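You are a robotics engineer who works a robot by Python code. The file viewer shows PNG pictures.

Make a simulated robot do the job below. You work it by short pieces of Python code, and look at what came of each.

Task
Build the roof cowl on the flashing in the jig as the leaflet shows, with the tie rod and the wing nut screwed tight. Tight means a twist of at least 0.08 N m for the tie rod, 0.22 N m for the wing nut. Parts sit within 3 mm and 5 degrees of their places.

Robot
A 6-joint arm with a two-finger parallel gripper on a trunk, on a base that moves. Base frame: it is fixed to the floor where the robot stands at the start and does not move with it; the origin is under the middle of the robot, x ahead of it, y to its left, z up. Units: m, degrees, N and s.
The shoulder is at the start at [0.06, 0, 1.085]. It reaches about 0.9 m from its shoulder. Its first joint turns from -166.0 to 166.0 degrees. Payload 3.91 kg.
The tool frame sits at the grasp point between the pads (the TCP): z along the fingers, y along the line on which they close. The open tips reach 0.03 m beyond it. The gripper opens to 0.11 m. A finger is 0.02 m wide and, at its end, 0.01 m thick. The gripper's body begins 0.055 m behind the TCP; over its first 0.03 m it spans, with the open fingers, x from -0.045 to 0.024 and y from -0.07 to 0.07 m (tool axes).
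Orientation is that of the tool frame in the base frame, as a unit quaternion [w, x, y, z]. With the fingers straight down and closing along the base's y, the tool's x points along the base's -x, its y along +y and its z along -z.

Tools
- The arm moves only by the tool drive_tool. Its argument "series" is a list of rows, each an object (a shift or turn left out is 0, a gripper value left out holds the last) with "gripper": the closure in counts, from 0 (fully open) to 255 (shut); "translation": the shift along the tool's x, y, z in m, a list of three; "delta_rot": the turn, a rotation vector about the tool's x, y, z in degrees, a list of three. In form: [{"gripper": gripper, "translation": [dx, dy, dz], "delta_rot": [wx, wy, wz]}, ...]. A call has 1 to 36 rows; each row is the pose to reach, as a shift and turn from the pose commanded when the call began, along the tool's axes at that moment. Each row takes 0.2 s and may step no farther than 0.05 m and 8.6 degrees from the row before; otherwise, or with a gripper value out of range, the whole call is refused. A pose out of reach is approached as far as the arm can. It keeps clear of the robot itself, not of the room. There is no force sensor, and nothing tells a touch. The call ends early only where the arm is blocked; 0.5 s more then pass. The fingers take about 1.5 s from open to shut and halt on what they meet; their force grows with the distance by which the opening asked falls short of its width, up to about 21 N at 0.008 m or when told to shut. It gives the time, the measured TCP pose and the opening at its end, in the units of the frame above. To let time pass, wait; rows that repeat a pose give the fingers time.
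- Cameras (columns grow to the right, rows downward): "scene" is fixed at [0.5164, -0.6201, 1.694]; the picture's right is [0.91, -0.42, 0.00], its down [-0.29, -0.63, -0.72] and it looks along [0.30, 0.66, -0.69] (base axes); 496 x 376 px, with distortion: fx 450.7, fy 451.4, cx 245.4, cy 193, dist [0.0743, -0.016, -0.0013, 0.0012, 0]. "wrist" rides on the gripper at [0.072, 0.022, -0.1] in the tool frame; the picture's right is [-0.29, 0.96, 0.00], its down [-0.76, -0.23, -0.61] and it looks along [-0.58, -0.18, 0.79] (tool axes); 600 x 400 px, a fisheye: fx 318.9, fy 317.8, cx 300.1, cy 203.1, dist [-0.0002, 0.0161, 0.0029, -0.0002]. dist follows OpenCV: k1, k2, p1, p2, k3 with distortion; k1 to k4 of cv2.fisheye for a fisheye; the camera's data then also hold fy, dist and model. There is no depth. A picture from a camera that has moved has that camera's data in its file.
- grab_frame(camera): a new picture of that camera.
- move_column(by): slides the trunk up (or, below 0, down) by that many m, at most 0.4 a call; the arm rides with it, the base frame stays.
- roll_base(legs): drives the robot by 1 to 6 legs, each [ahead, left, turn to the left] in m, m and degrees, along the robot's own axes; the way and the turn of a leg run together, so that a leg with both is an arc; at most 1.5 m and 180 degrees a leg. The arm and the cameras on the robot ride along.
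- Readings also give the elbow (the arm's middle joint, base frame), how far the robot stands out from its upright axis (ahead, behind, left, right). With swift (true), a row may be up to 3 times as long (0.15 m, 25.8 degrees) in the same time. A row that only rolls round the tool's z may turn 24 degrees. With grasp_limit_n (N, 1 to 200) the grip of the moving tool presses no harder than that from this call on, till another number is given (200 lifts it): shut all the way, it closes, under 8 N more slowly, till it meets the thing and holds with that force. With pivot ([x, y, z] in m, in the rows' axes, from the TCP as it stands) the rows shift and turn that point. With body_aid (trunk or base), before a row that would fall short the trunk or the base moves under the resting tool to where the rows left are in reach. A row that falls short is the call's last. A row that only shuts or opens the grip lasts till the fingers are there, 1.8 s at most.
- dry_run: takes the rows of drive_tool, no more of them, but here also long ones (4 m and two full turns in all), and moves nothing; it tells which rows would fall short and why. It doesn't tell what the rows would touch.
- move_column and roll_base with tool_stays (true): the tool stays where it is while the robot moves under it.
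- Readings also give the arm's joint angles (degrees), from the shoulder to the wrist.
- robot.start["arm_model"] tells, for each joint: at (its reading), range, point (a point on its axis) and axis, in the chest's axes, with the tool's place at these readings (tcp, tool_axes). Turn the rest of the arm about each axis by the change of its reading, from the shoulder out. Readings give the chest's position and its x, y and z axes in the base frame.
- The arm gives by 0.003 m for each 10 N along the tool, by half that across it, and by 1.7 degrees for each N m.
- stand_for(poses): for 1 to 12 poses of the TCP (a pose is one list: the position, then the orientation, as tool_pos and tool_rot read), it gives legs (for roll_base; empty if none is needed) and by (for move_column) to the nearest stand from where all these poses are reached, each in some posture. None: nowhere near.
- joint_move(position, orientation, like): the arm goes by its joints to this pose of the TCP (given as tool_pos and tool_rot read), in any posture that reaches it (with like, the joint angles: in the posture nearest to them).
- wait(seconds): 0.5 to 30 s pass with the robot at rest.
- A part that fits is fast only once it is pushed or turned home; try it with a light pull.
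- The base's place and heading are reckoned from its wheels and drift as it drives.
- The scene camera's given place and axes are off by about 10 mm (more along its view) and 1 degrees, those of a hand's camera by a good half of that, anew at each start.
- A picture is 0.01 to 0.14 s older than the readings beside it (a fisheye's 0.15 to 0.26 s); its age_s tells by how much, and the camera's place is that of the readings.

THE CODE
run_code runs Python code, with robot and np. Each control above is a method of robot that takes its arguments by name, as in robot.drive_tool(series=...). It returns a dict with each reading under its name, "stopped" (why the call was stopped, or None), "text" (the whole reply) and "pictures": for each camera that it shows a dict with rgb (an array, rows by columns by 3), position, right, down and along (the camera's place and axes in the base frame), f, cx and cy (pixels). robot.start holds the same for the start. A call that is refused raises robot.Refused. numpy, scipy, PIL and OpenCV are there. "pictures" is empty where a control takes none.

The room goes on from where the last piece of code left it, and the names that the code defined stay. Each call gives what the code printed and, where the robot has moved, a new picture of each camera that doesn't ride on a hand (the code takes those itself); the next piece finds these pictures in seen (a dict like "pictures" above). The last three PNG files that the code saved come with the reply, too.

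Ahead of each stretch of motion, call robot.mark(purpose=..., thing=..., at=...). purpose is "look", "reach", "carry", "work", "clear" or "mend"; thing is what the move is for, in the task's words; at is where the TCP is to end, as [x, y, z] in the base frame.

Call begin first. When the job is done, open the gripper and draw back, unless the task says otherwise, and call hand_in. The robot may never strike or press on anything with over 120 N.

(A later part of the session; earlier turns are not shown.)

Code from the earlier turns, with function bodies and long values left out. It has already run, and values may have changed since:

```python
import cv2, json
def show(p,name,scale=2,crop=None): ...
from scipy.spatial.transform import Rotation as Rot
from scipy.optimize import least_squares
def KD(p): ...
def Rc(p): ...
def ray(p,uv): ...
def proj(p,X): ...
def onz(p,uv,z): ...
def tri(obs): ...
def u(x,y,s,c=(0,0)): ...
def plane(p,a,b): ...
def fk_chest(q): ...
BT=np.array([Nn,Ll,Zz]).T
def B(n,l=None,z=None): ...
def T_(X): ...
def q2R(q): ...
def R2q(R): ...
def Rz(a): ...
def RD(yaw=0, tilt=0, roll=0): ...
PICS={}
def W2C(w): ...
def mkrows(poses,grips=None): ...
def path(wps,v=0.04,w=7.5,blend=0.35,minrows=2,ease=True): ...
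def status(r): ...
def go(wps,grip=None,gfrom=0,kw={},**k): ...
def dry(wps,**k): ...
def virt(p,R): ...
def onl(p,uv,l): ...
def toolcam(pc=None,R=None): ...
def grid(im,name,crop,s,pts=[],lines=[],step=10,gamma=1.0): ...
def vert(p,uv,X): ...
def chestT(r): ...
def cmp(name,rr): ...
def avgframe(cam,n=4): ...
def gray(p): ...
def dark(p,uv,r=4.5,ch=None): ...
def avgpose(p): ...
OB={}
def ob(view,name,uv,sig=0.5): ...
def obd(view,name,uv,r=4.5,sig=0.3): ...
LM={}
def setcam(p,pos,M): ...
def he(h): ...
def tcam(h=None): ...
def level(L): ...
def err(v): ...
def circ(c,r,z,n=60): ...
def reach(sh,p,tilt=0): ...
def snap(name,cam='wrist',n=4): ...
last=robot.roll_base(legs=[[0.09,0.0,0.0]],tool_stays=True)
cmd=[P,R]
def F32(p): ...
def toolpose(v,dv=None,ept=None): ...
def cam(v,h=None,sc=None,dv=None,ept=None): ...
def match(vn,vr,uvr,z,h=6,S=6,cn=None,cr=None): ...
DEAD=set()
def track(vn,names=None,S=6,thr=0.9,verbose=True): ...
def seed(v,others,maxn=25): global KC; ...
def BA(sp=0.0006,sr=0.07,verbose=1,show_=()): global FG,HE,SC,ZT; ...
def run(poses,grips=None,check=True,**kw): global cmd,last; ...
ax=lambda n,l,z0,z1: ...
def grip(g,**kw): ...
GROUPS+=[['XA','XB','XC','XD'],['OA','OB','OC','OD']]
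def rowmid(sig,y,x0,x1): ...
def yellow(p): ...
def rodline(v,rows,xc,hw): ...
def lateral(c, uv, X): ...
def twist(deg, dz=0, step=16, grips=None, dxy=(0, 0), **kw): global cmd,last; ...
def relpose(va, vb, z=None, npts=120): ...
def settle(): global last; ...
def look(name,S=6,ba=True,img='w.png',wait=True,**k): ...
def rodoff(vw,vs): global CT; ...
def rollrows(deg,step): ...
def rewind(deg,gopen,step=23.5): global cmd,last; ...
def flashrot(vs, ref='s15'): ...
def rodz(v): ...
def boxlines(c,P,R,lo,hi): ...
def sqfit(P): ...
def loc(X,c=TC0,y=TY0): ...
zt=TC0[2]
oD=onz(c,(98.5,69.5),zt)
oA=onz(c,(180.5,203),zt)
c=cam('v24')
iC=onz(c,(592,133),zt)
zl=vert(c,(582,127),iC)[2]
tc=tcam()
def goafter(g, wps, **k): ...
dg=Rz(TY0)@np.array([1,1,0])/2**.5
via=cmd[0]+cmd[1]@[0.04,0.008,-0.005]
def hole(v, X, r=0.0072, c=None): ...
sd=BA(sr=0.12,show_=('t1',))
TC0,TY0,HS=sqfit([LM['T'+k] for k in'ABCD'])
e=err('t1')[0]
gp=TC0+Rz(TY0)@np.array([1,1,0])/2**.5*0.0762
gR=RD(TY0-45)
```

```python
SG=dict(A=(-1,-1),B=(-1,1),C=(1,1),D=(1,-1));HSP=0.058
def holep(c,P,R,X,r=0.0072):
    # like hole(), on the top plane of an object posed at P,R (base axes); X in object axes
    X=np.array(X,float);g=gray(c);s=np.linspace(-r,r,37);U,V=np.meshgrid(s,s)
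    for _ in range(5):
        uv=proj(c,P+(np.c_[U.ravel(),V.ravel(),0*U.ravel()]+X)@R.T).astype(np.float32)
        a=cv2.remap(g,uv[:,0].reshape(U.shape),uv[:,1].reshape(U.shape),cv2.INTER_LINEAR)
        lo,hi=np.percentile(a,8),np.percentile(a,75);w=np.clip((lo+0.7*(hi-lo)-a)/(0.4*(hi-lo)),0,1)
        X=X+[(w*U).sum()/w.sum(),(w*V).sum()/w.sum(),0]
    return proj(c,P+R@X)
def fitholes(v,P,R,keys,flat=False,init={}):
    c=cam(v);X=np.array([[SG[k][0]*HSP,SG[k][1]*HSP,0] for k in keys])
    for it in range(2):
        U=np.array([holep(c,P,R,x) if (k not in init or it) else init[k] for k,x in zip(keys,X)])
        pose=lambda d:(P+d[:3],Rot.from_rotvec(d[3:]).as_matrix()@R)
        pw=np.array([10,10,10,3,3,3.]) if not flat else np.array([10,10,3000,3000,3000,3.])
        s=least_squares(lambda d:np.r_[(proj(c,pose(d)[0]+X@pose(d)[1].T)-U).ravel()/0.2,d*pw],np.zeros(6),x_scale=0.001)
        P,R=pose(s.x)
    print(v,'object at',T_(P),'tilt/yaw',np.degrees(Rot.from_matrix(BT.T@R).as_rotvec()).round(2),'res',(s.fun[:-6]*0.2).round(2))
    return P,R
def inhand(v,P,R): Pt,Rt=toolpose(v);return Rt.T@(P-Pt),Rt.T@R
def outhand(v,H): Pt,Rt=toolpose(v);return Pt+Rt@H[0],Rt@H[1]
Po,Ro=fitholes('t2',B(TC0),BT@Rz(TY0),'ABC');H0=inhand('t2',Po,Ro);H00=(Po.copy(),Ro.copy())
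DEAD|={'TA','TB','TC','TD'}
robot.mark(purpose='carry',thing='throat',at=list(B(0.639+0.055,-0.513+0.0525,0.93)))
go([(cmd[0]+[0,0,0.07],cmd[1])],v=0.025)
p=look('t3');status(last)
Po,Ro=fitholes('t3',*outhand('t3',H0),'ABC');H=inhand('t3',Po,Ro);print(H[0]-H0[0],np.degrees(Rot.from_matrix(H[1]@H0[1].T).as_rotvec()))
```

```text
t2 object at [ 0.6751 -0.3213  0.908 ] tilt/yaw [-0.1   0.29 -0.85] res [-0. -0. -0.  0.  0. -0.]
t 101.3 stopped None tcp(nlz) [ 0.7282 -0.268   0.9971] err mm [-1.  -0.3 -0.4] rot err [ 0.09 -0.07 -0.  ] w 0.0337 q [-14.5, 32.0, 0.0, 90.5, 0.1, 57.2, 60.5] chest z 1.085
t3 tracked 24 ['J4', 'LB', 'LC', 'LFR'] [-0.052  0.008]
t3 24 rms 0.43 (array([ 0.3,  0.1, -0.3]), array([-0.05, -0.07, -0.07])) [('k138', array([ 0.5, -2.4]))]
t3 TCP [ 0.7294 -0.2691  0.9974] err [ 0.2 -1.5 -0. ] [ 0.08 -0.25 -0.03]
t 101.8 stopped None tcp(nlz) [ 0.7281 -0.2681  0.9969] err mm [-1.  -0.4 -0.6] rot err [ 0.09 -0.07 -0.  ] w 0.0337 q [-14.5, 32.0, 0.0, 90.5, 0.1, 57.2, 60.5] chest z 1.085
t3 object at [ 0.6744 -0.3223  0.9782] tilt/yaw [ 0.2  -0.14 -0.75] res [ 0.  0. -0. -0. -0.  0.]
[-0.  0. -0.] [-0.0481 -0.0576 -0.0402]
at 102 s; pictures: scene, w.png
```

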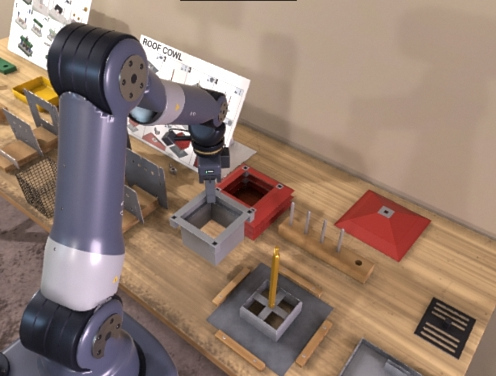

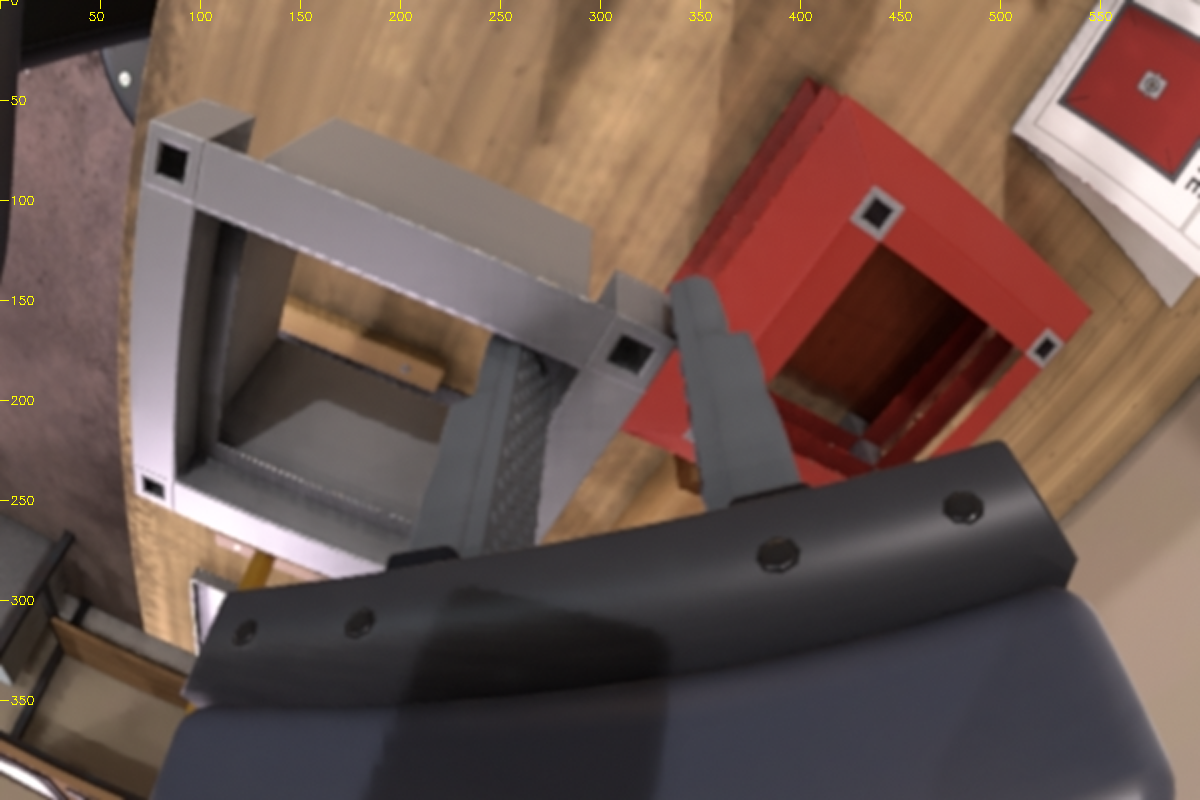

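```python
for key in [k for k in OB if k[1]=='k138']: del OB[key]
LM.pop('k138')
late={'v17','v18','v19','v20','v21','v22','v23','v24','v25','v26','t1','t2','t3'}
for key in [k for k in OB if k[1] in('FA','FB','FC','FD','OA','OB','OC','OD','XA','XB','XC','XD','ST') and k[0] not in late]: del OB[key]
sd=BA(sr=0.12,verbose=1)
print({k:(LM[k],(sd[k]*1e3).round(1)) for k in('OA','OB','OC','OD','XA','XB','XC','XD') if k in sd})
print(sqfit([LM['O'+k] for k in'ABCD']),sqfit([LM['X'+k] for k in'ABCD']))
AC,AY,_=sqfit([LM['O'+k] for k in'ABCD']);AC=(AC+sqfit([LM['X'+k] for k in'ABCD'])[0])/2;AY=-1.0
def toolfor(H,c,yaw,R=None):
    Ro=BT@Rz(yaw) if R is None else R;Rt=Ro@H[1].T;return B(c)-Rt@H[0],Rt
ZTH=LM['OA'][2]+0.090
wps=[toolfor(H,(AC[0]+0.02,AC[1]+0.125,1.148),AY),toolfor(H,(AC[0],AC[1],1.148),AY),toolfor(H,(AC[0],AC[1],ZTH+0.007),AY)]
ps=path(wps,v=0.04,blend=0.25)
for P,R in ps: print((T_(P+R@H[0])-[AC[0],AC[1],0.09]).round(3),end=' ')
run(ps)
p=look('t4');snap('st4','scene');status(last)
Po,Ro=fitholes('t4',*outhand('t4',H),'ABC');print(T_(Po)-AC)
def sq(P,R,h,z,n=6):
    C=np.array([[-h,-h,z],[-h,h,z],[h,h,z],[h,-h,z],[-h,-h,z]]);return P+np.concatenate([np.linspace(C[i],C[i+1],n) for i in range(4)])@R.T
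sc=cam('st4');grid(PICS['st4'],'a.png',(215,235,335,355),9,[proj(sc,Po+Ro@[a*HSP,b*HSP,0]) for a,b in SG.values()],[])
```

```text
HE mm [ 4.09  0.71 -5.  ] deg [0.3  0.72 0.1 ] +- [0.17 0.14 0.92] [0.03 0.03 0.06] ZT 0.8189 0.001 EPT {0: array([0.0005, 0.0006, 0.    ])} FG [0.0098 0.0298 0.0009]
{'OA': (array([ 0.5946, -0.555 ,  0.8579]), array([0.3, 0.2, 1.1])), 'OB': (array([ 0.5959, -0.4682,  0.8579]), array([0.2, 0.2, 1.1])), 'OC': (array([ 0.683 , -0.4701,  0.8578]), array([0.2, 0.3, 1.1])), 'OD': (array([ 0.6814, -0.5561,  0.8579]), array([0.2, 0.2, 1.1])), 'XA': (array([ 0.6303, -0.5212,  0.8499]), array([0.2, 0.2, 1. ])), 'XB': (array([ 0.63  , -0.5043,  0.8501]), array([0.2, 0.2, 1. ])), 'XC': (array([ 0.6484, -0.5037,  0.8502]), array([0.2, 0.2, 1. ])), 'XD': (array([ 0.6477, -0.5213,  0.8501]), array([0.2, 0.2, 1. ]))}
(array([ 0.6387, -0.5124,  0.8579]), np.float64(-0.9795856685443272), np.float64(0.043345463379421315)) (array([ 0.6391, -0.5126,  0.8501]), np.float64(0.06712371979005091), np.float64(0.008790972652196955))
[0.034 0.185 0.906] [0.031 0.171 0.94 ] [0.027 0.158 0.975] [0.024 0.144 1.009] [0.021 0.129 1.042] [0.016 0.103 1.057] [0.011 0.067 1.058] [0.005 0.03  1.058] [0.001 0.005 1.046] [0.    0.    1.014] [0.    0.    0.977] [0.    0.    0.939] [0.    0.    0.902] [0.    0.    0.876] [0.    0.    0.865] t 105.1 stopped None tcp(nlz) [ 0.6951 -0.4586  0.9747] err mm [0.9 0.8 0.9] rot err [-0.18 -0.1   0.17] w 0.0337 q [11.6, 29.6, 0.0, 99.4, -0.2, 50.5, 34.7] chest z 1.085
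t4 tracked 22 ['CC', 'FC', 'LA'] [-0.6727  0.3459]
t4 22 rms 0.47 (array([ 0.5,  0.7, -0.1]), array([-0.,  0., -0.])) [('k47', array([0.3, 1.3]))]
t4 TCP [ 0.695  -0.4588  0.9755] err [0.8 0.6 1.7] [-0.14 -0.19  0.22]
t 105.6 stopped None tcp(nlz) [ 0.6951 -0.4585  0.975 ] err mm [0.9 0.9 1.2] rot err [-0.18 -0.09  0.29] w 0.0337 q [11.6, 29.6, 0.0, 99.4, -0.2, 50.6, 34.7] chest z 1.085
t4 object at [ 0.6399 -0.5121  0.9564] tilt/yaw [-0.07 -0.32 -0.86] res [-0. -0.  0.  0.  0. -0.]
[0.001  0.0004 0.1024]
at 106 s; pictures: scene, w.png, a.png
```

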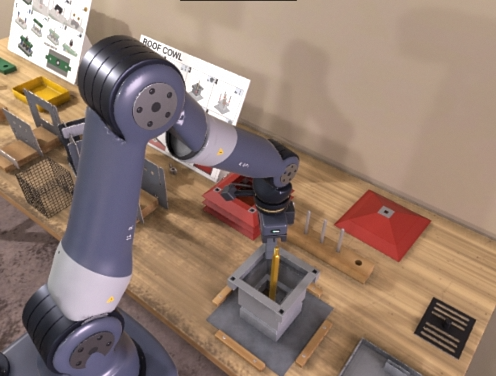

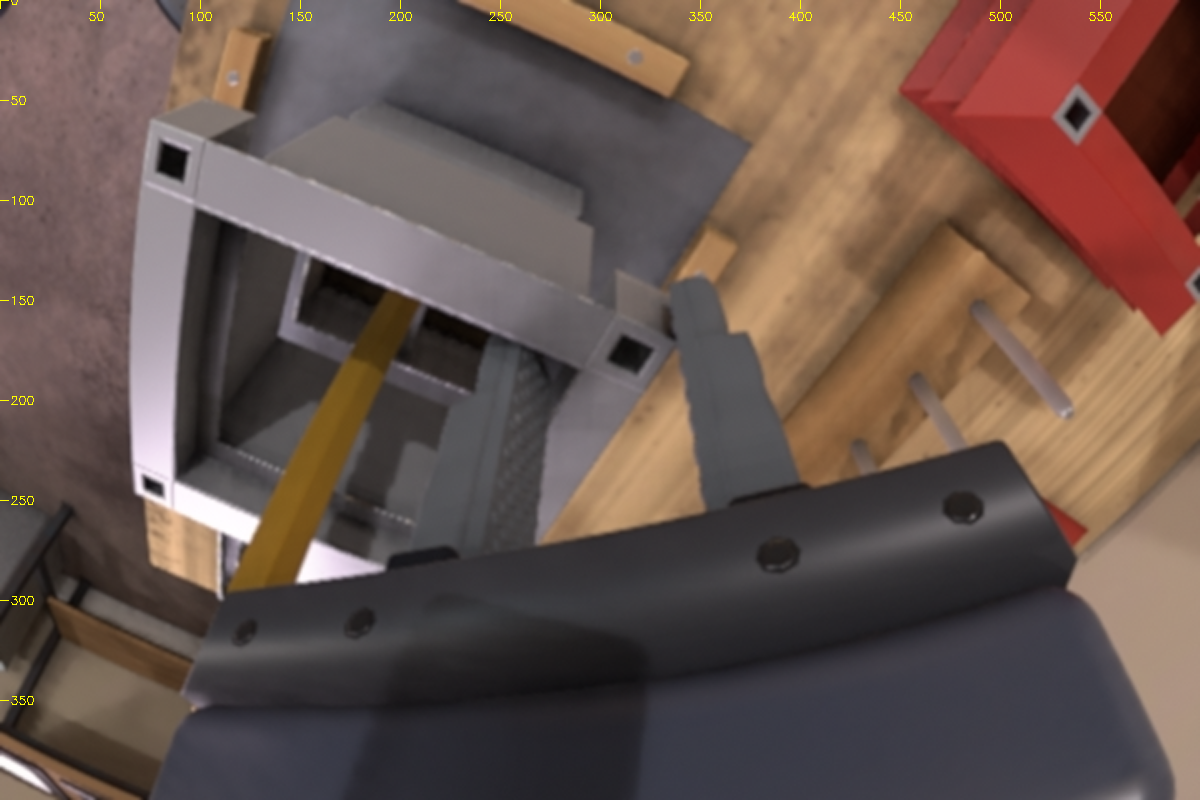

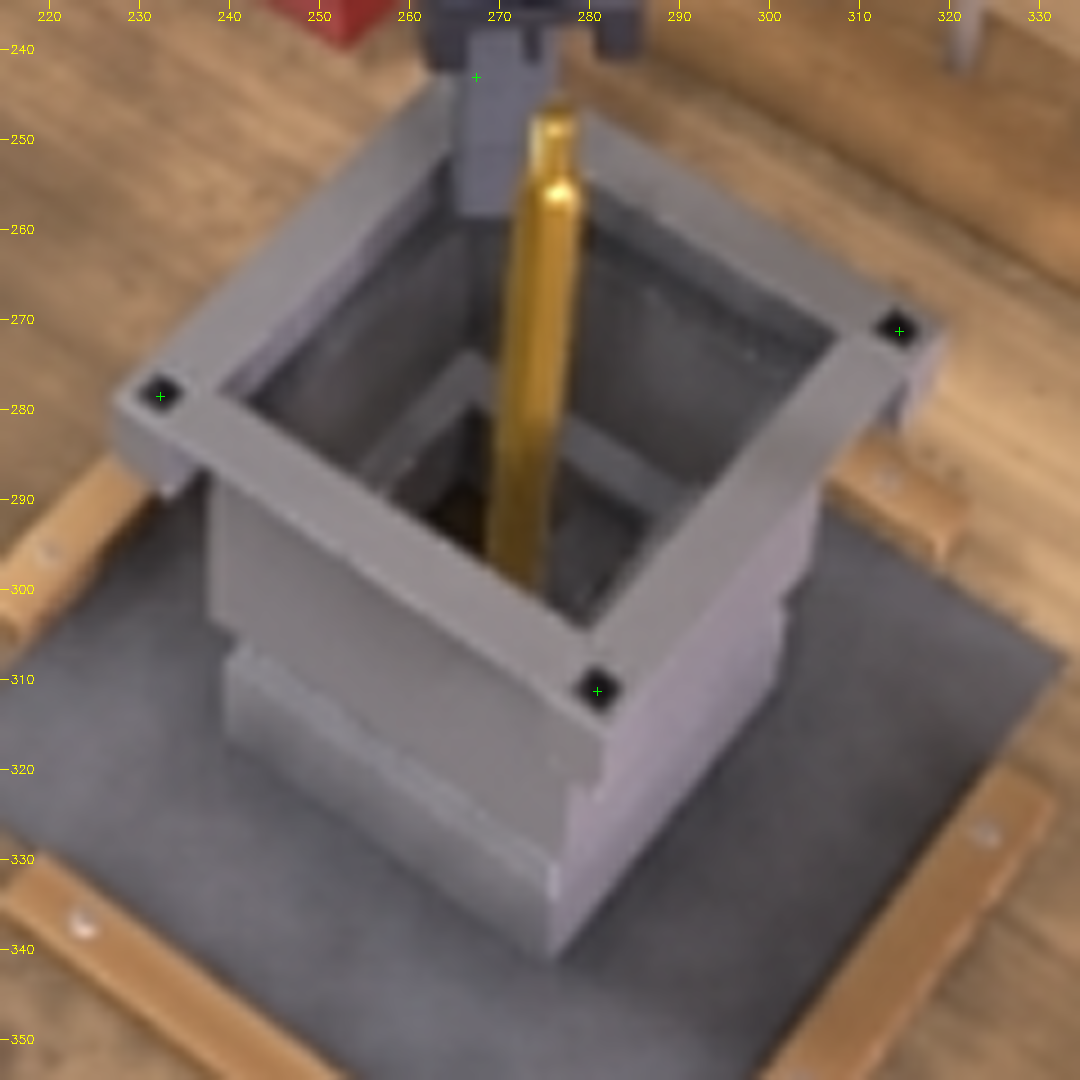

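```python
print(LM['FC'])
P0=cmd[0]+B(-0.0012,-0.0003,0);dz=0.9105-Po[2]
go([(P0+[0,0,-0.006],cmd[1]),(P0+[0,0,dz],cmd[1])],v=0.006)
p=look('t5');snap('st5','scene');status(last)
Po,Ro=fitholes('t5',*outhand('t5',H),'ABC');print(T_(Po)-AC);H5=inhand('t5',Po,Ro);print(H5[0]-H[0],np.degrees(Rot.from_matrix(H5[1]@H[1].T).as_rotvec()))
sc=cam('st5');grid(PICS['st5'],'a.png',(215,235,335,355),9,[proj(sc,Po+Ro@[a*HSP,b*HSP,0]) for a,b in SG.values()],[])
```

```text
[ 0.7378 -0.4149  0.8213]
t 108.4 stopped None tcp(nlz) [ 0.6928 -0.4599  0.9293] err mm [-0.2 -0.2  1.4] rot err [-0.22  0.23  0.4 ] w 0.0337 q [11.7, 35.3, 0.0, 101.2, -0.5, 43.4, 34.7] chest z 1.0851
t5 tracked 28 ['CC', 'FC', 'LA', 'XD'] [-0.4152  0.6381]
t5 28 rms 0.54 (array([ 0. ,  0.7, -0. ]), array([-0.07, -0.05, -0.02])) []
t5 TCP [ 0.6931 -0.4602  0.9287] err [ 0.1 -0.5  0.8] [-0.32  0.14  0.33]
t 108.9 stopped None tcp(nlz) [ 0.6929 -0.4597  0.9293] err mm [-0.1 -0.   1.4] rot err [-0.22  0.23  0.4 ] w 0.0337 q [11.7, 35.3, 0.0, 101.2, -0.5, 43.4, 34.7] chest z 1.0851
t5 object at [ 0.638  -0.5136  0.9102] tilt/yaw [-0.18  0.14 -0.76] res [ 0.  0. -0. -0. -0.  0.]
[-0.0009 -0.0011  0.0563]
[ 0.0001  0.     -0.    ] [-0.0899  0.1081  0.086 ]
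at 109 s; pictures: scene, w.png, a.png
```

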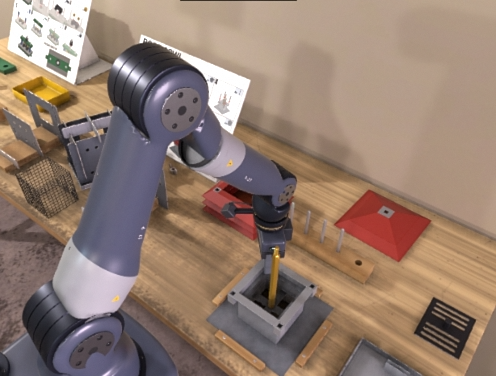

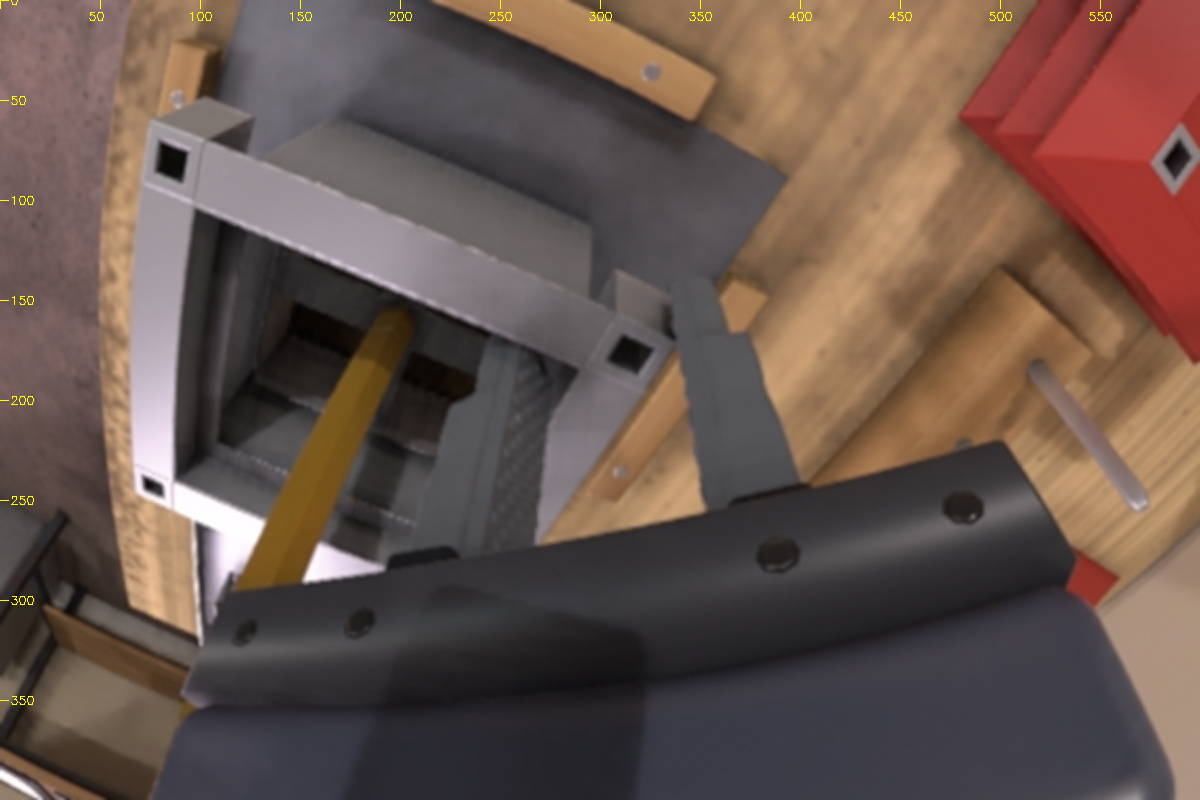

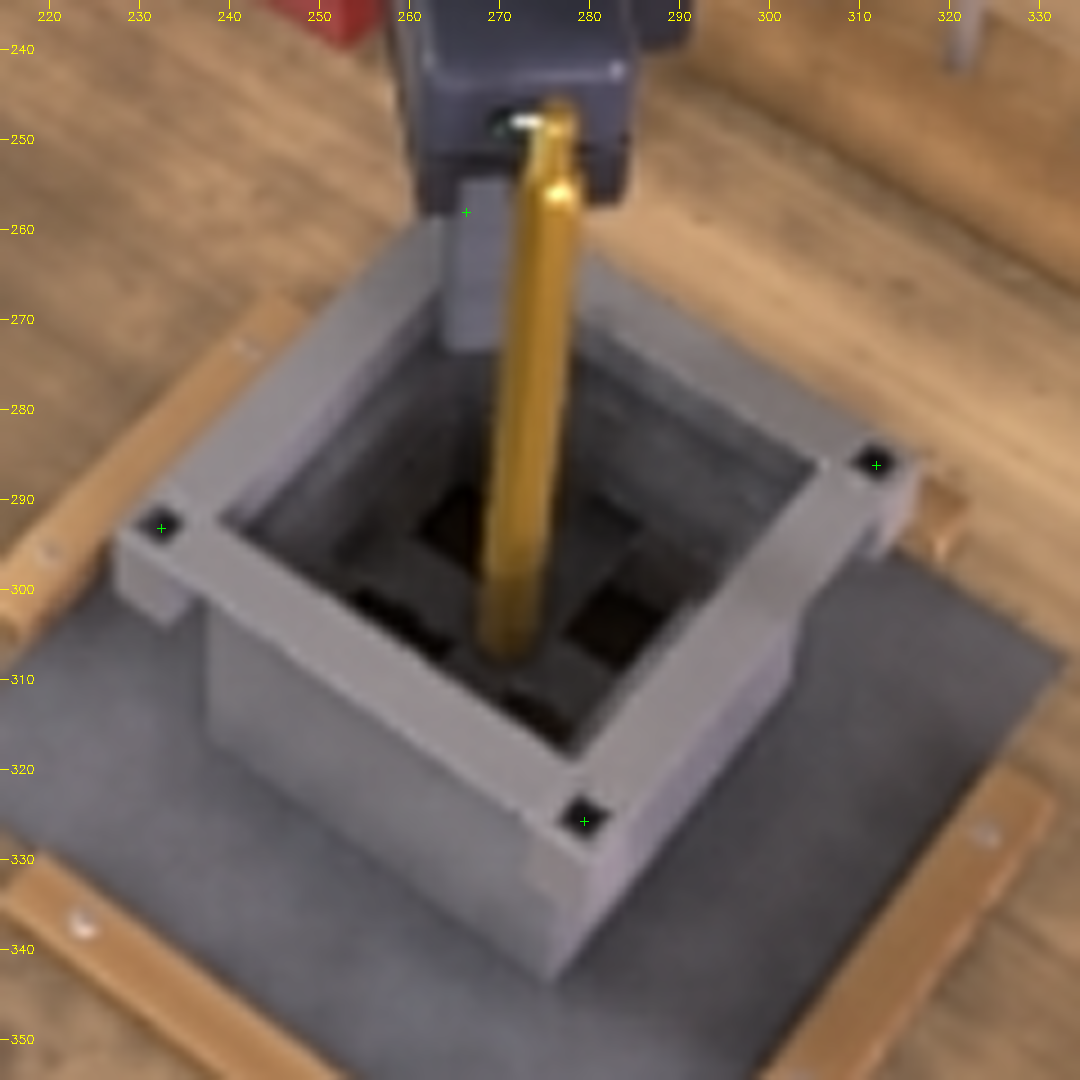

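```python
robot.mark(purpose='clear',thing='throat',at=list(cmd[0]+[0,0,0.05]))
grip(W2C(0.046))
p=look('t6',img=None);snap('st6','scene')
Po,Ro=fitholes('t6',Po,Ro,'ABC');fitholes('t6',Po,Ro,'ABC',flat=True)
DEAD|={'XA','XB','XC','XD','OA','OB','OC','OD'}
for v in('t4','t5','t6'):
    for k in('XA','XB','XC','XD'): OB.pop((v,k),None)
for k in 'ABCD':
    LM['U'+k]=T_(Po+Ro@[SG[k][0]*HSP,SG[k][1]*HSP,0])
    if k!='D': ob('t6','U'+k,hole('t6',LM['U'+k])[1],0.25)
    if k!='C': ob('st6','U'+k,hole('st6',LM['U'+k])[1],0.25)
GROUPS+=[['UA','UB','UC','UD']]
pin=LM['P1'];print(pin,LM['H1'])
robot.mark(purpose='reach',thing='pin',at=list(B(pin[0],pin[1],0.935)))
PR=RD(-45)
ps=path([(cmd[0]+[0,0,0.052],cmd[1]),(B(pin[0],pin[1],0.98),PR),(B(pin[0],pin[1],0.968),PR)],v=0.035,blend=0.4)
run(ps,[None]*3+[W2C(0.024)]*(len(ps)-3))
p=look('p1a')
```

```text
t 109.6 stopped None tcp(nlz) [ 0.6925 -0.462   0.9268] err mm [-0.5 -2.3 -1.1] rot err [ 0.08 -0.14 -0.05] w 0.0464 q [12.0, 35.4, 0.0, 101.5, 0.0, 42.8, 34.6] chest z 1.085
t6 tracked 28 ['CC', 'FC', 'LA', 'XD'] [-1.0152  1.2068]
t6 28 rms 0.73 (array([-0. ,  1.4, -0. ]), array([-0.06, -0.04,  0.  ])) [('k46', array([-2. ,  2.6])), ('k119', array([ 1.4, -0.7])), ('k121', array([-1.5,  1.8]))]
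t6 TCP [ 0.6925 -0.461   0.9272] err [-0.5 -1.3 -0.8] [-0.03 -0.24 -0.18]
t6 object at [ 0.6379 -0.5139  0.9102] tilt/yaw [-0.08  0.08 -0.78] res [ 0.  0. -0. -0. -0.  0.]
t6 object at [ 0.6379 -0.5139  0.9102] tilt/yaw [-0.08  0.08 -0.78] res [-0. -0. -0.  0.  0.  0.]
[ 0.8592 -0.4167  0.9304] [ 0.8592 -0.4163  0.854 ]
t 112.8 stopped None tcp(nlz) [ 0.8601 -0.4182  0.9686] err mm [ 0.9 -1.5  0.6] rot err [-0.14 -0.18 -0.01] w 0.0248 q [4.0, 50.0, 0.0, 64.5, 0.0, 65.2, 40.7] chest z 1.085
p1a tracked 37 ['FC', 'J5', 'UC'] [0.5081 0.074 ]
p1a 37 rms 0.48 (array([-0.2,  0.4,  0.2]), array([-0.1 ,  0.02, -0.04])) [('FC', array([-1.9, -0.5])), ('k69', array([-0.1,  1.5]))]
p1a TCP [ 0.8592 -0.4181  0.9688] err [-0.  -1.4  0.8] [-0.08 -0.16 -0.18]
at 113 s; pictures: scene, w.png
```

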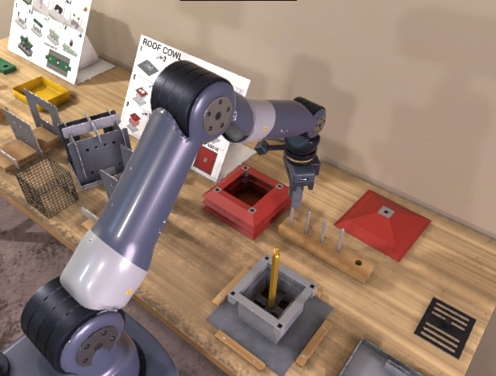

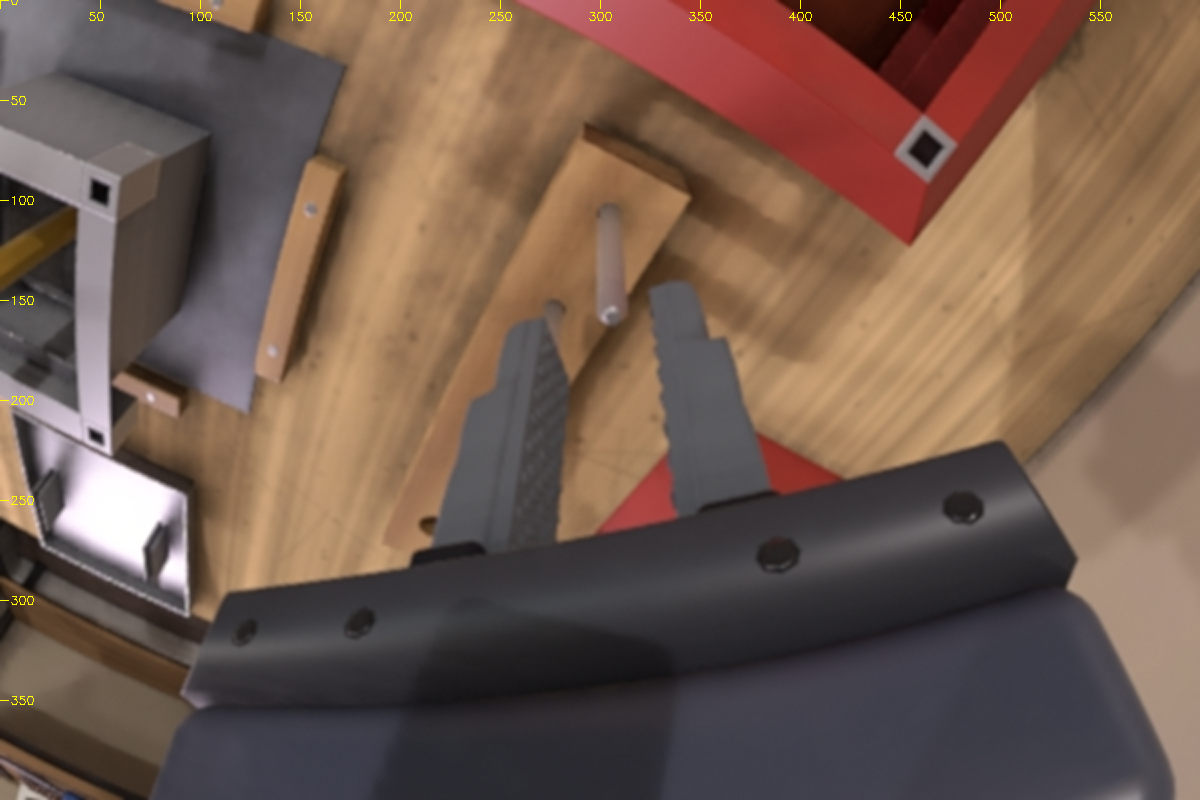

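```python
def clean(th=1.1):
    CS={};k=0
    for (v,n) in list(OB):
        if n[0]!='k' or n not in LM: continue
        if v not in CS: CS[v]=cam(v)
        if np.abs(proj(CS[v],B(LM[n]))-OB[(v,n)][0]).max()>th: del OB[(v,n)];k+=1
    return k
print(clean())
for k in('FA','FB','FC','FD'):
    DEAD.add(k)
    for v in('t6','p1a','t5','t4'): OB.pop((v,k),None)
LMD=LM['LD'];ob('p1a','LD',hole('p1a',LMD)[1],0.3)
ob('p1a','UC',hole('p1a',LM['UC'])[1],0.3);ob('p1a','UD',hole('p1a',LM['UD'])[1],0.3)
for k,q in dict(J5=(311,208),J6=(273,351),J7=(150,397)).items(): ob('p1a',k,u(*q,2),0.5)
BA(sr=0.12,show_=('p1a','t6'));c=cam('p1a')
grid(PICS['p1a'],'a.png',(275,90,335,170),12,proj(c,[B(LM['P1']),B(LM['H1'])]),step=5)
grid(PICS['t5'],'b.png',(505,165,595,265),10,proj(cam('t5'),[B(LM['P1']),B(LM['H1'])]),step=5)
```

```text
30
HE mm [ 4.26  0.84 -5.14] deg [0.31 0.7  0.1 ] +- [0.16 0.13 0.92] [0.02 0.03 0.05] ZT 0.8192 0.001 EPT {0: array([0.0006, 0.0004, 0.0001])} FG [0.0099 0.0298 0.001 ]
p1a 36 rms 0.3 (array([-0.4,  0.3, -0.1]), array([-0.13, -0.01, -0.03])) []
t6 24 rms 0.35 (array([ 0.3,  1.3, -0. ]), array([-0.06, -0.01, -0.01])) []
at 113 s; pictures: a.png, b.png
```

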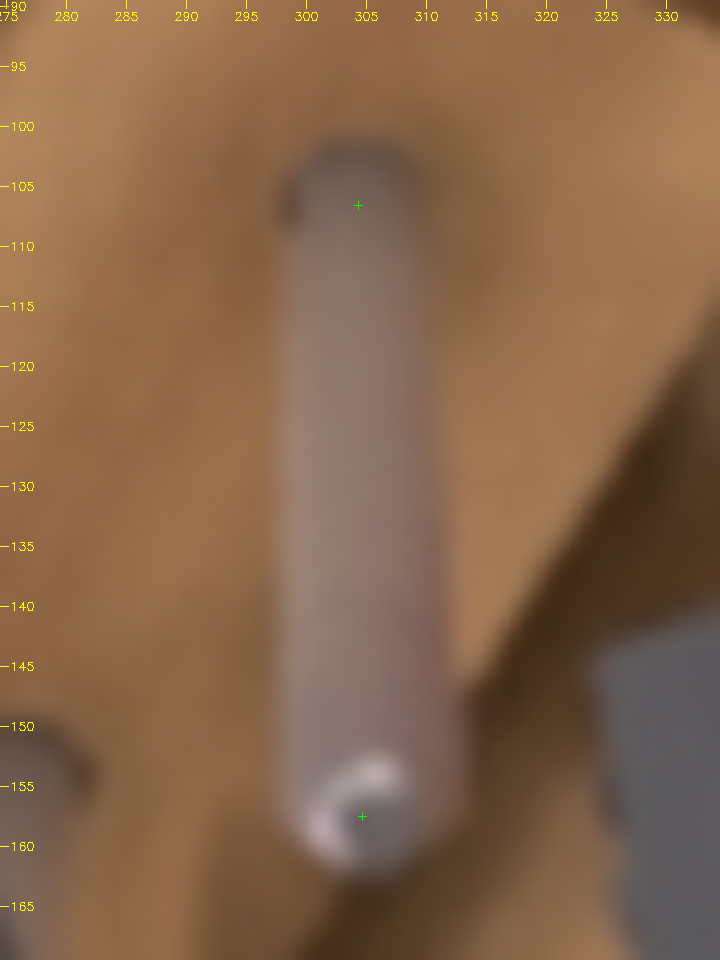

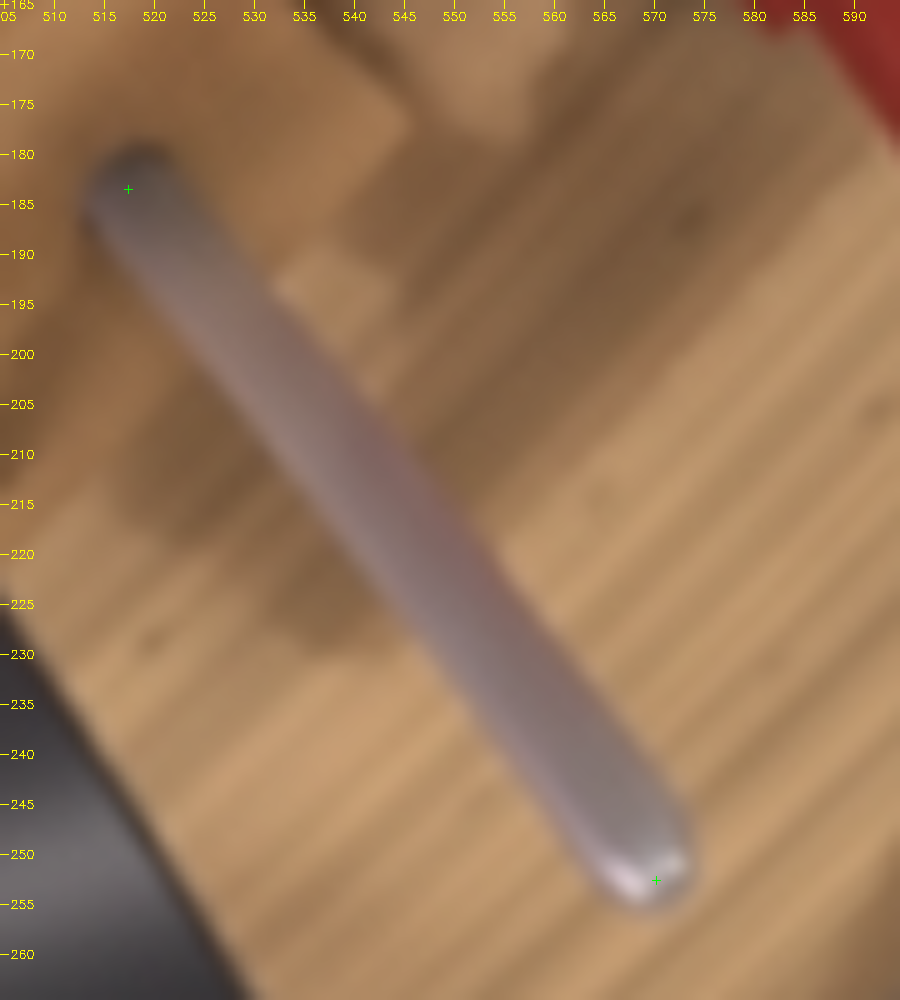

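```python
ob('p1a','P1',(305.6,158.3),0.3);ob('p1a','H1',(304.1,106.3),0.4);ob('t5','P1',(570,253),0.4);ob('t5','H1',(517.8,183.6),0.5)
BA(sr=0.12,verbose=0);pin=LM['P1'];print(pin,LM['H1']);e=err('p1a')[0]
go([(B(np.array([pin[0],pin[1],0.932])-e*0.6),PR)],v=0.015)
grip(255)
p=look('p1b',img=None);status(last)
Pt,Rt=toolpose('p1b');print('top in tool',Rt.T@(B(LM['P1'])-Pt),'hole in tool',Rt.T@(B(LM['H1'])-Pt))
grid(p,'a.png',(265,100,345,220),8,proj(cam('p1b'),[B(LM['P1']),B(LM['H1'])]),step=5)
assert 0.005<last['grip_width']<0.0095
hB=LM['UB'];print(hB)
robot.mark(purpose='carry',thing='pin',at=list(B(hB[0],hB[1],0.995)))
c0=T_(cmd[0])
go([(B(c0[0],c0[1],1.0),PR),(B(0.80,-0.425,1.045),PR),(B(hB[0],hB[1],1.04),PR)],v=0.035,blend=0.35)
p=look('p1c');snap('sp1c','scene')
sc=cam('sp1c');q=proj(sc,B(hB));grid(PICS['sp1c'],'b.png',(q[0]-25,q[1]-55,q[0]+25,q[1]+15),14,[q],step=5)
```

```text
[ 0.8597 -0.417   0.9302] [ 0.8589 -0.4161  0.8545]
t 114.5 stopped None tcp(nlz) [ 0.8599 -0.4163  0.9333] err mm [ 0.  -0.2  1.6] rot err [ 0.02 -0.16 -0.12] w 0.0248 q [3.9, 53.2, 0.0, 65.5, 0.0, 61.0, 40.9] chest z 1.085
t 115.3 stopped None tcp(nlz) [ 0.8594 -0.4168  0.9334] err mm [-0.5 -0.8  1.7] rot err [ 0.02 -0.16 -0.12] w 0.007 q [3.8, 53.2, 0.0, 65.6, 0.0, 61.0, 40.9] chest z 1.085
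p1b tracked 37 ['J5', 'J6', 'J7', 'UC', 'UD'] [ 0.2837 -0.1826]
p1b 37 rms 0.51 (array([0. , 0.1, 0.1]), array([-0.1 ,  0.03, -0.04])) [('k19', array([0.2, 1.6])), ('k56', array([ 0.4, -1.8])), ('k69', array([-0.5,  1.7]))]
p1b TCP [ 0.8595 -0.4163  0.9331] err [-0.4 -0.2  1.5] [-0.09 -0.13 -0.15]
t 115.8 stopped None tcp(nlz) [ 0.8595 -0.4169  0.9334] err mm [-0.4 -0.8  1.7] rot err [ 0.02 -0.16 -0.23] w 0.007 q [3.8, 53.2, 0.0, 65.6, 0.0, 61.0, 40.9] chest z 1.085
top in tool [-0.0007 -0.0003  0.0029] hole in tool [ 0.0008 -0.0003  0.0786]
[ 0.5814 -0.4547  0.9109]
t 119.5 stopped None tcp(nlz) [ 0.584  -0.4548  1.0387] err mm [ 2.6 -0.1 -1.3] rot err [ 0.02 -0.16 -0.23] w 0.007 q [15.6, 7.8, 0.0, 114.5, 0.0, 57.4, 29.1] chest z 1.085
p1c tracked 54 ['CC', 'J2', 'J3', 'LA', 'UA', 'UB', 'UC'] [-0.5247 -0.5354]
p1c 54 rms 0.29 (array([ 0.7, -0.2, -0.2]), array([-0.06, -0.01,  0.04])) []
p1c TCP [ 0.5837 -0.455   1.0388] err [ 2.3 -0.3 -1.2] [-0.06 -0.2  -0.15]
at 120 s; pictures: scene, a.png, w.png, b.png
```

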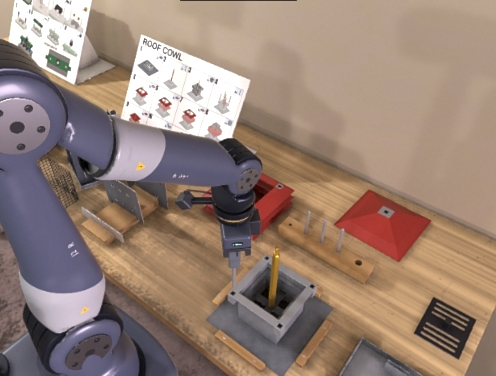

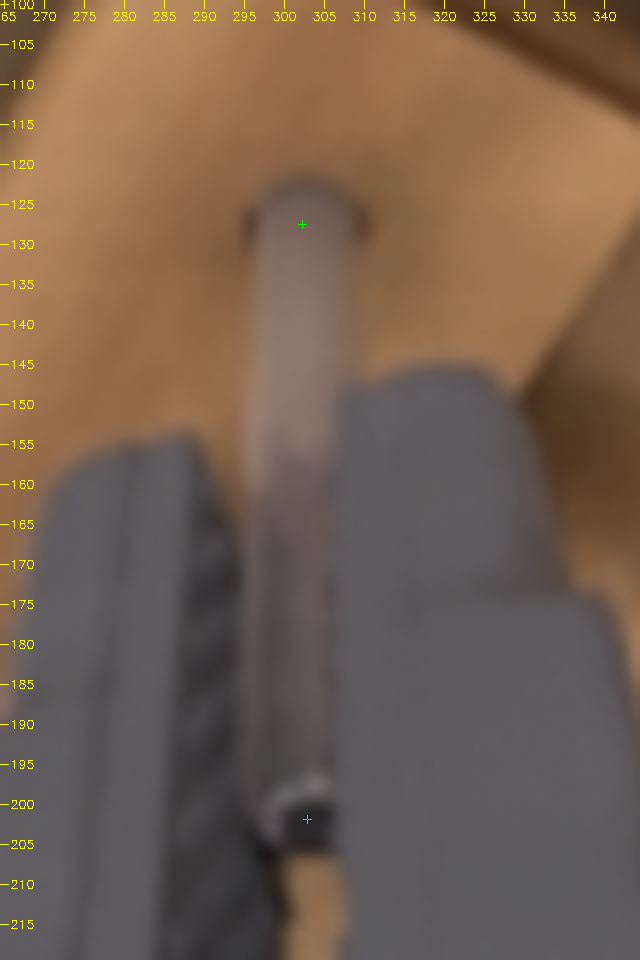

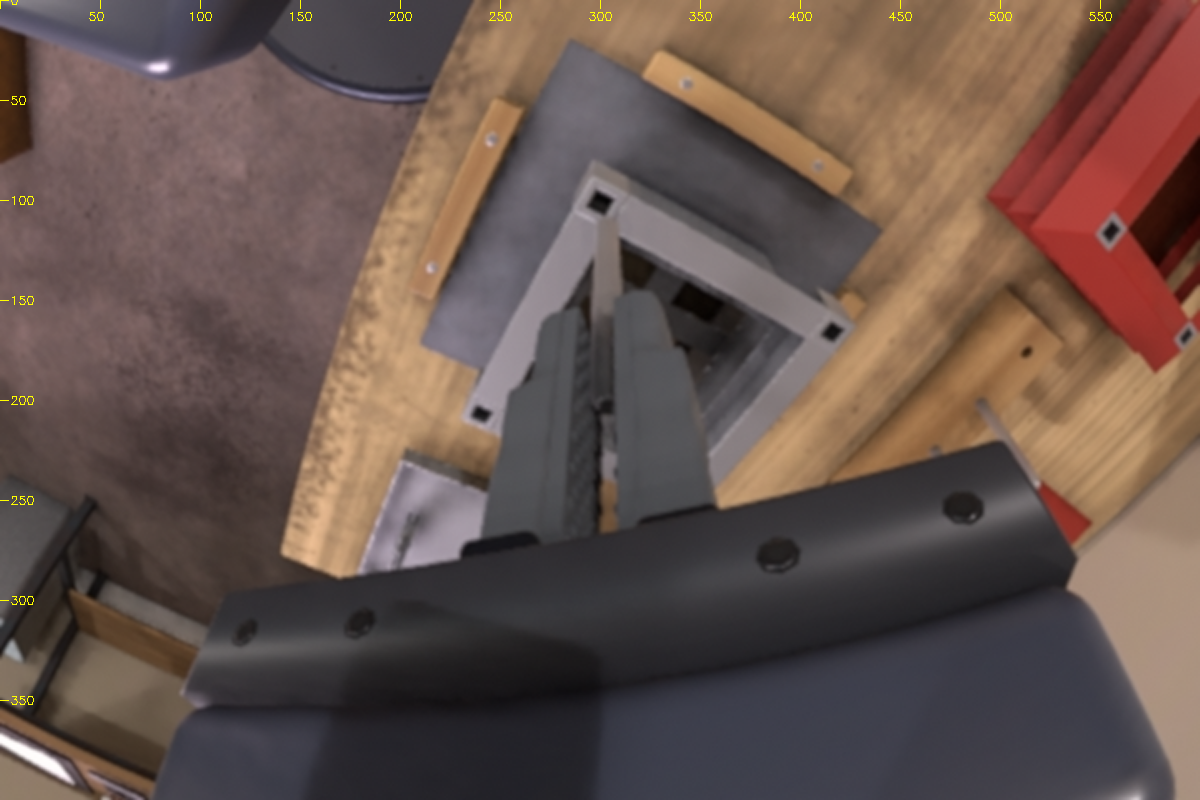

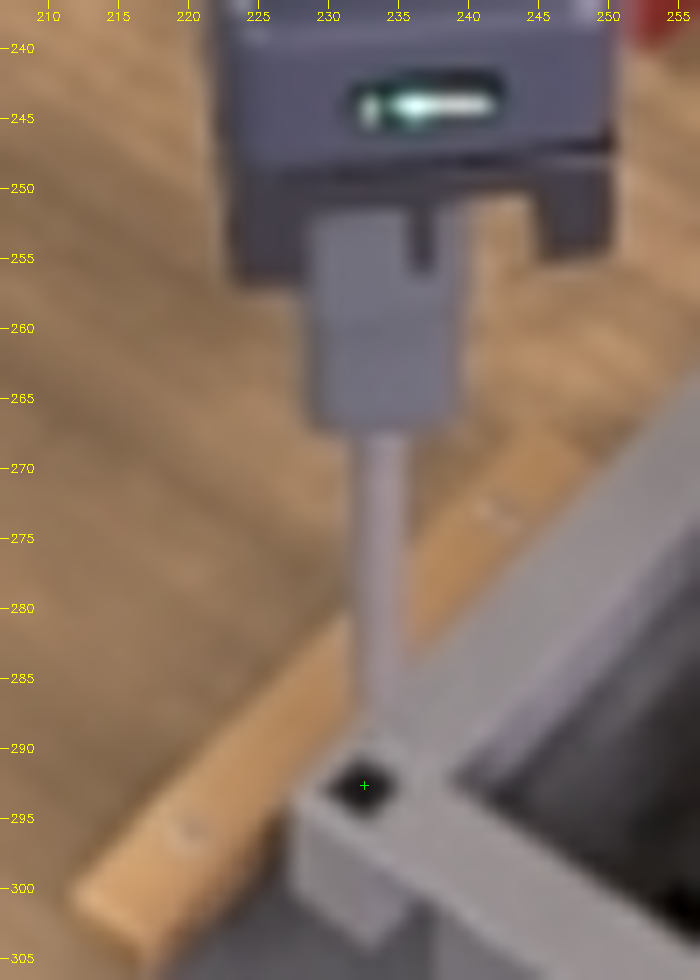

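```python
DEAD|={'P1','H1'};clean()
for k in 'ABC': ob('p1c','U'+k,hole('p1c',LM['U'+k])[1],0.2)
BA(sr=0.12,verbose=0,show_=('p1c',));print([LM['U'+k] for k in 'ABCD'])
c=cam('p1c');Pt,Rt=toolpose('p1c')
grid(PICS['p1c'],'a.png',(280,85,325,150),16,[proj(c,Pt+Rt@[0.0015,-0.0003,z]) for z in(0.10,0.11,0.12)]+[proj(c,B(LM['UB']))],step=5,gamma=0.8)
def chroma(p): f=F32(p);return (f[...,2]-f[...,0])/(f.sum(2)/3+20)
def pinline(v,X,zs,hw=5):
    c=cam(v);sig=chroma(PICS[v]);o=[]
    for z in zs:
        q=proj(c,B(X[0],X[1],z));y=int(round(q[1]));x=int(round(q[0]));a,b=rowmid(sig,y,x-hw,x+hw+1);o.append(lateral(c,((a+b)/2,y),B(X))[:2]+(b-a,))
    return np.array(o),lateral(c,q,B(X))[2]
print(pinline('sp1c',LM['UB'],np.arange(0.945,1.0,0.005)))
print('scene hole',lateral(cam('sp1c'),hole('sp1c',LM['UB'])[1],B(LM['UB'])))
print('pred tip',T_(Pt+Rt@[0.0015,-0.0003,0.112])-LM['UB'])
```

```text
p1c 53 rms 0.25 (array([ 0.7, -0.2, -0.2]), array([-0.06, -0.  ,  0.04])) []
[array([ 0.5793, -0.5706,  0.9107]), array([ 0.581 , -0.4548,  0.9106]), array([ 0.6966, -0.4561,  0.9109]), array([ 0.6949, -0.5722,  0.9109])]
(array([[2.08  , 0.9438, 3.3915],
       [2.07  , 0.9504, 3.7839],
       [2.09  , 0.9536, 3.7944],
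       [2.01  , 0.9601, 3.9952],
       [1.92  , 0.9633, 4.1002],
       [2.09  , 0.9697, 4.0443],
       [2.26  , 0.976 , 4.0466],
       [2.29  , 0.9791, 3.9881],
       [2.31  , 0.9854, 3.9729],
       [2.07  , 0.9884, 4.2987],
       [0.68  , 0.9946, 5.6561],
       [0.55  , 1.0007, 7.2084]]), array([ 0.63, -0.77]))
scene hole (np.float64(-0.09), np.float64(0.9106), array([ 0.63, -0.77]))
pred tip [0.0018 0.0006 0.0162]
at 120 s; pictures: a.png
```

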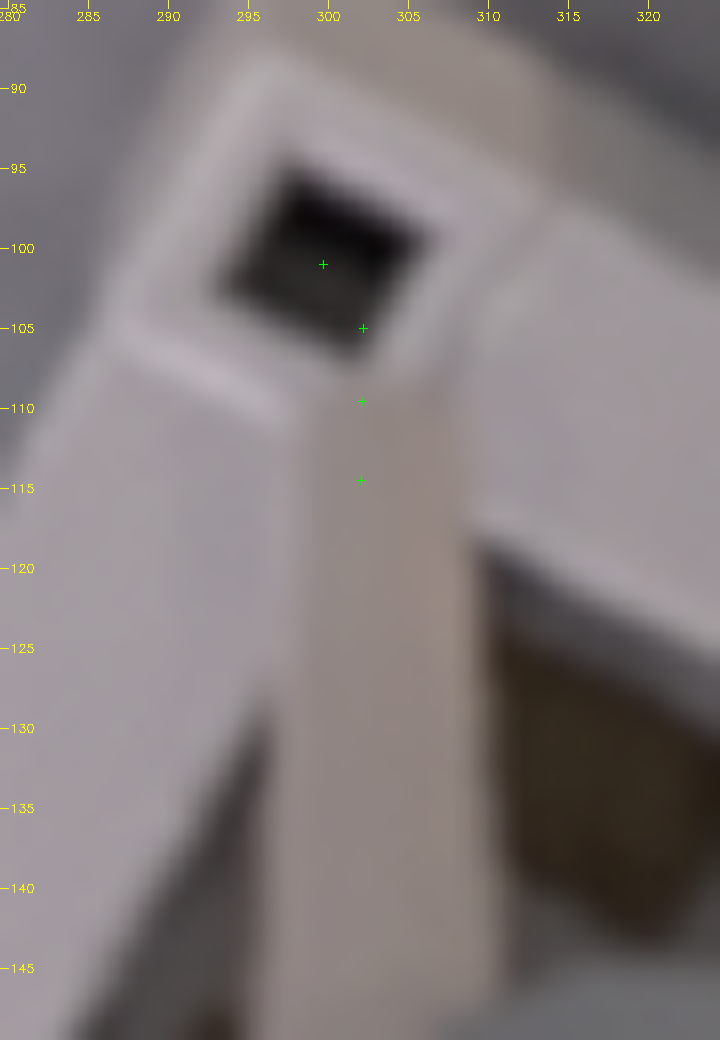

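```python
def pinoff(vw,vs,X,col=303.6,row=113,zs=None):
    a=lateral(cam(vw),(col,row),B(X));zt=toolpose(vw)[0][2]
    o,s=pinline(vs,X,np.arange(zt-0.092,zt-0.05,0.004) if zs is None else zs)
    good=o[(o[:,2]>3.2)&(o[:,2]<4.6)];b=np.median(good[:,0]) if len(good) else np.nan
    hs=lateral(cam(vs),hole(vs,X)[1],B(X))[0]
    d=np.linalg.solve([a[2],s],[a[0],b]);print('wrist',a,'scene',b,len(good),o[:,0],'hole in scene',hs,'-> offset mm',d.round(2),'TCP-hole',((T_(toolpose(vw)[0])-X)*1e3).round(1));return d*1e-3
hB=LM['UB'];d=pinoff('p1c','sp1c',hB)
P0=cmd[0]-B(d[0],d[1],0)
go([(P0+[0,0,-0.0165],PR)],v=0.007)
p=look('p1d',img=None);snap('sp1d','scene');d=pinoff('p1d','sp1d',hB)
grid(p,'a.png',(280,85,325,150),14,[proj(cam('p1d'),B(hB))],step=5,gamma=0.8)
q=proj(cam('sp1d'),B(hB));grid(PICS['sp1d'],'b.png',(q[0]-20,q[1]-35,q[0]+20,q[1]+15),14,[q],step=5)
```

```text
wrist (np.float64(2.85), np.float64(0.9367), array([0.88, 0.48])) scene 2.09 11 [2.1  2.07 2.09 2.01 1.92 1.98 2.09 2.26 2.29 2.36 2.31] hole in scene -0.09 -> offset mm [ 3.26 -0.04] TCP-hole [  2.7  -0.2 128.2]
t 121.3 stopped None tcp(nlz) [ 0.5787 -0.4552  1.0243] err mm [ 0.5 -0.5  0.8] rot err [ 0.02 -0.16 -0.23] w 0.007 q [15.9, 8.9, 0.0, 116.6, 0.1, 54.3, 28.8] chest z 1.085
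p1d tracked 56 ['CC', 'J1', 'J2', 'J3', 'LA', 'UA', 'UC'] [-0.5916 -0.1081]
p1d 56 rms 0.4 (array([ 0.5,  0.2, -0.2]), array([-0.04, -0.06, -0.01])) [('k32', array([ 1.7, -2.5]))]
p1d TCP [ 0.5786 -0.4548  1.0234] err [ 0.5 -0.2 -0.1] [-0.04 -0.22 -0.15]
Traceback (most recent call last):
  File "code54", line 11, in <module>
    p=look('p1d',img=None);snap('sp1d','scene');d=pinoff('p1d','sp1d',hB)
                                                  ~~~~~~^^^^^^^^^^^^^^^^^
  File "code54", line 4, in pinoff
    o,s=pinline(vs,X,np.arange(zt-0.092,zt-0.05,0.004) if zs is None else zs)
        ~~~~~~~^^^^^^^^^^^^^^^^^^^^^^^^^^^^^^^^^^^^^^^^^^^^^^^^^^^^^^^^^^^^^^
  File "code53", line 11, in pinline
    q=proj(c,B(X[0],X[1],z));y=int(round(q[1]));x=int(round(q[0]));a,b=rowmid(sig,y,x-hw,x+hw+1);o.append(lateral(c,((a+b)/2,y),B(X))[:2]+(b-a,))
                                                                       ~~~~~~^^^^^^^^^^^^^^^^^^^
  File "code25", line 16, in rowmid
    th=(s[k]+bg)/2;out.append(x0+i-d*(th-s[i])/(s[i-d]-s[i]+1e-9))
                                                ~^^^^^
IndexError: index 11 is out of bounds for axis 0 with size 11
at 122 s; pictures: scene
```

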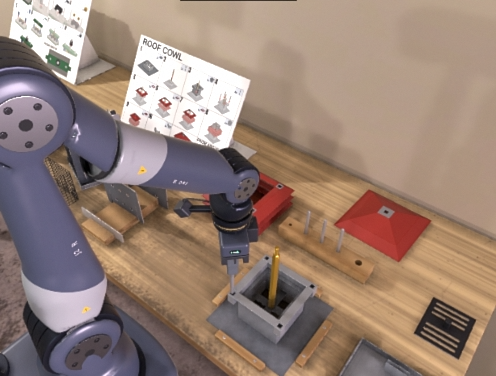

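```python
def pinline(v,X,zs,hw=5):
    c=cam(v);sig=chroma(PICS[v]);o=[]
    for z in zs:
        q=proj(c,B(X[0],X[1],z));y=int(round(q[1]));x=int(round(q[0]))
        try: a,b=rowmid(sig,y,x-hw,x+hw+1)
        except IndexError: continue
        o.append(lateral(c,((a+b)/2,y),B(X))[:2]+(b-a,))
    return np.array(o).reshape(-1,3),lateral(c,q,B(X))[2]
clean();BA(sr=0.12,verbose=0)
d=pinoff('p1d','sp1d',hB)
grid(PICS['p1d'],'a.png',(280,85,325,150),14,[proj(cam('p1d'),B(hB))],step=5,gamma=0.8)
q=proj(cam('sp1d'),B(hB));grid(PICS['sp1d'],'b.png',(q[0]-20,q[1]-35,q[0]+20,q[1]+15),14,[q],step=5)
```

```text
wrist (np.float64(-1.47), np.float64(0.9146), array([0.88, 0.48])) scene -1.31 7 [-2.09 -1.89 -1.67 -1.49 -1.29 -1.24 -1.31 -1.26 -1.24] hole in scene 0.13 -> offset mm [-1.8   0.23] TCP-hole [ -2.4  -0.  112.9]
at 122 s; pictures: a.png, b.png
```

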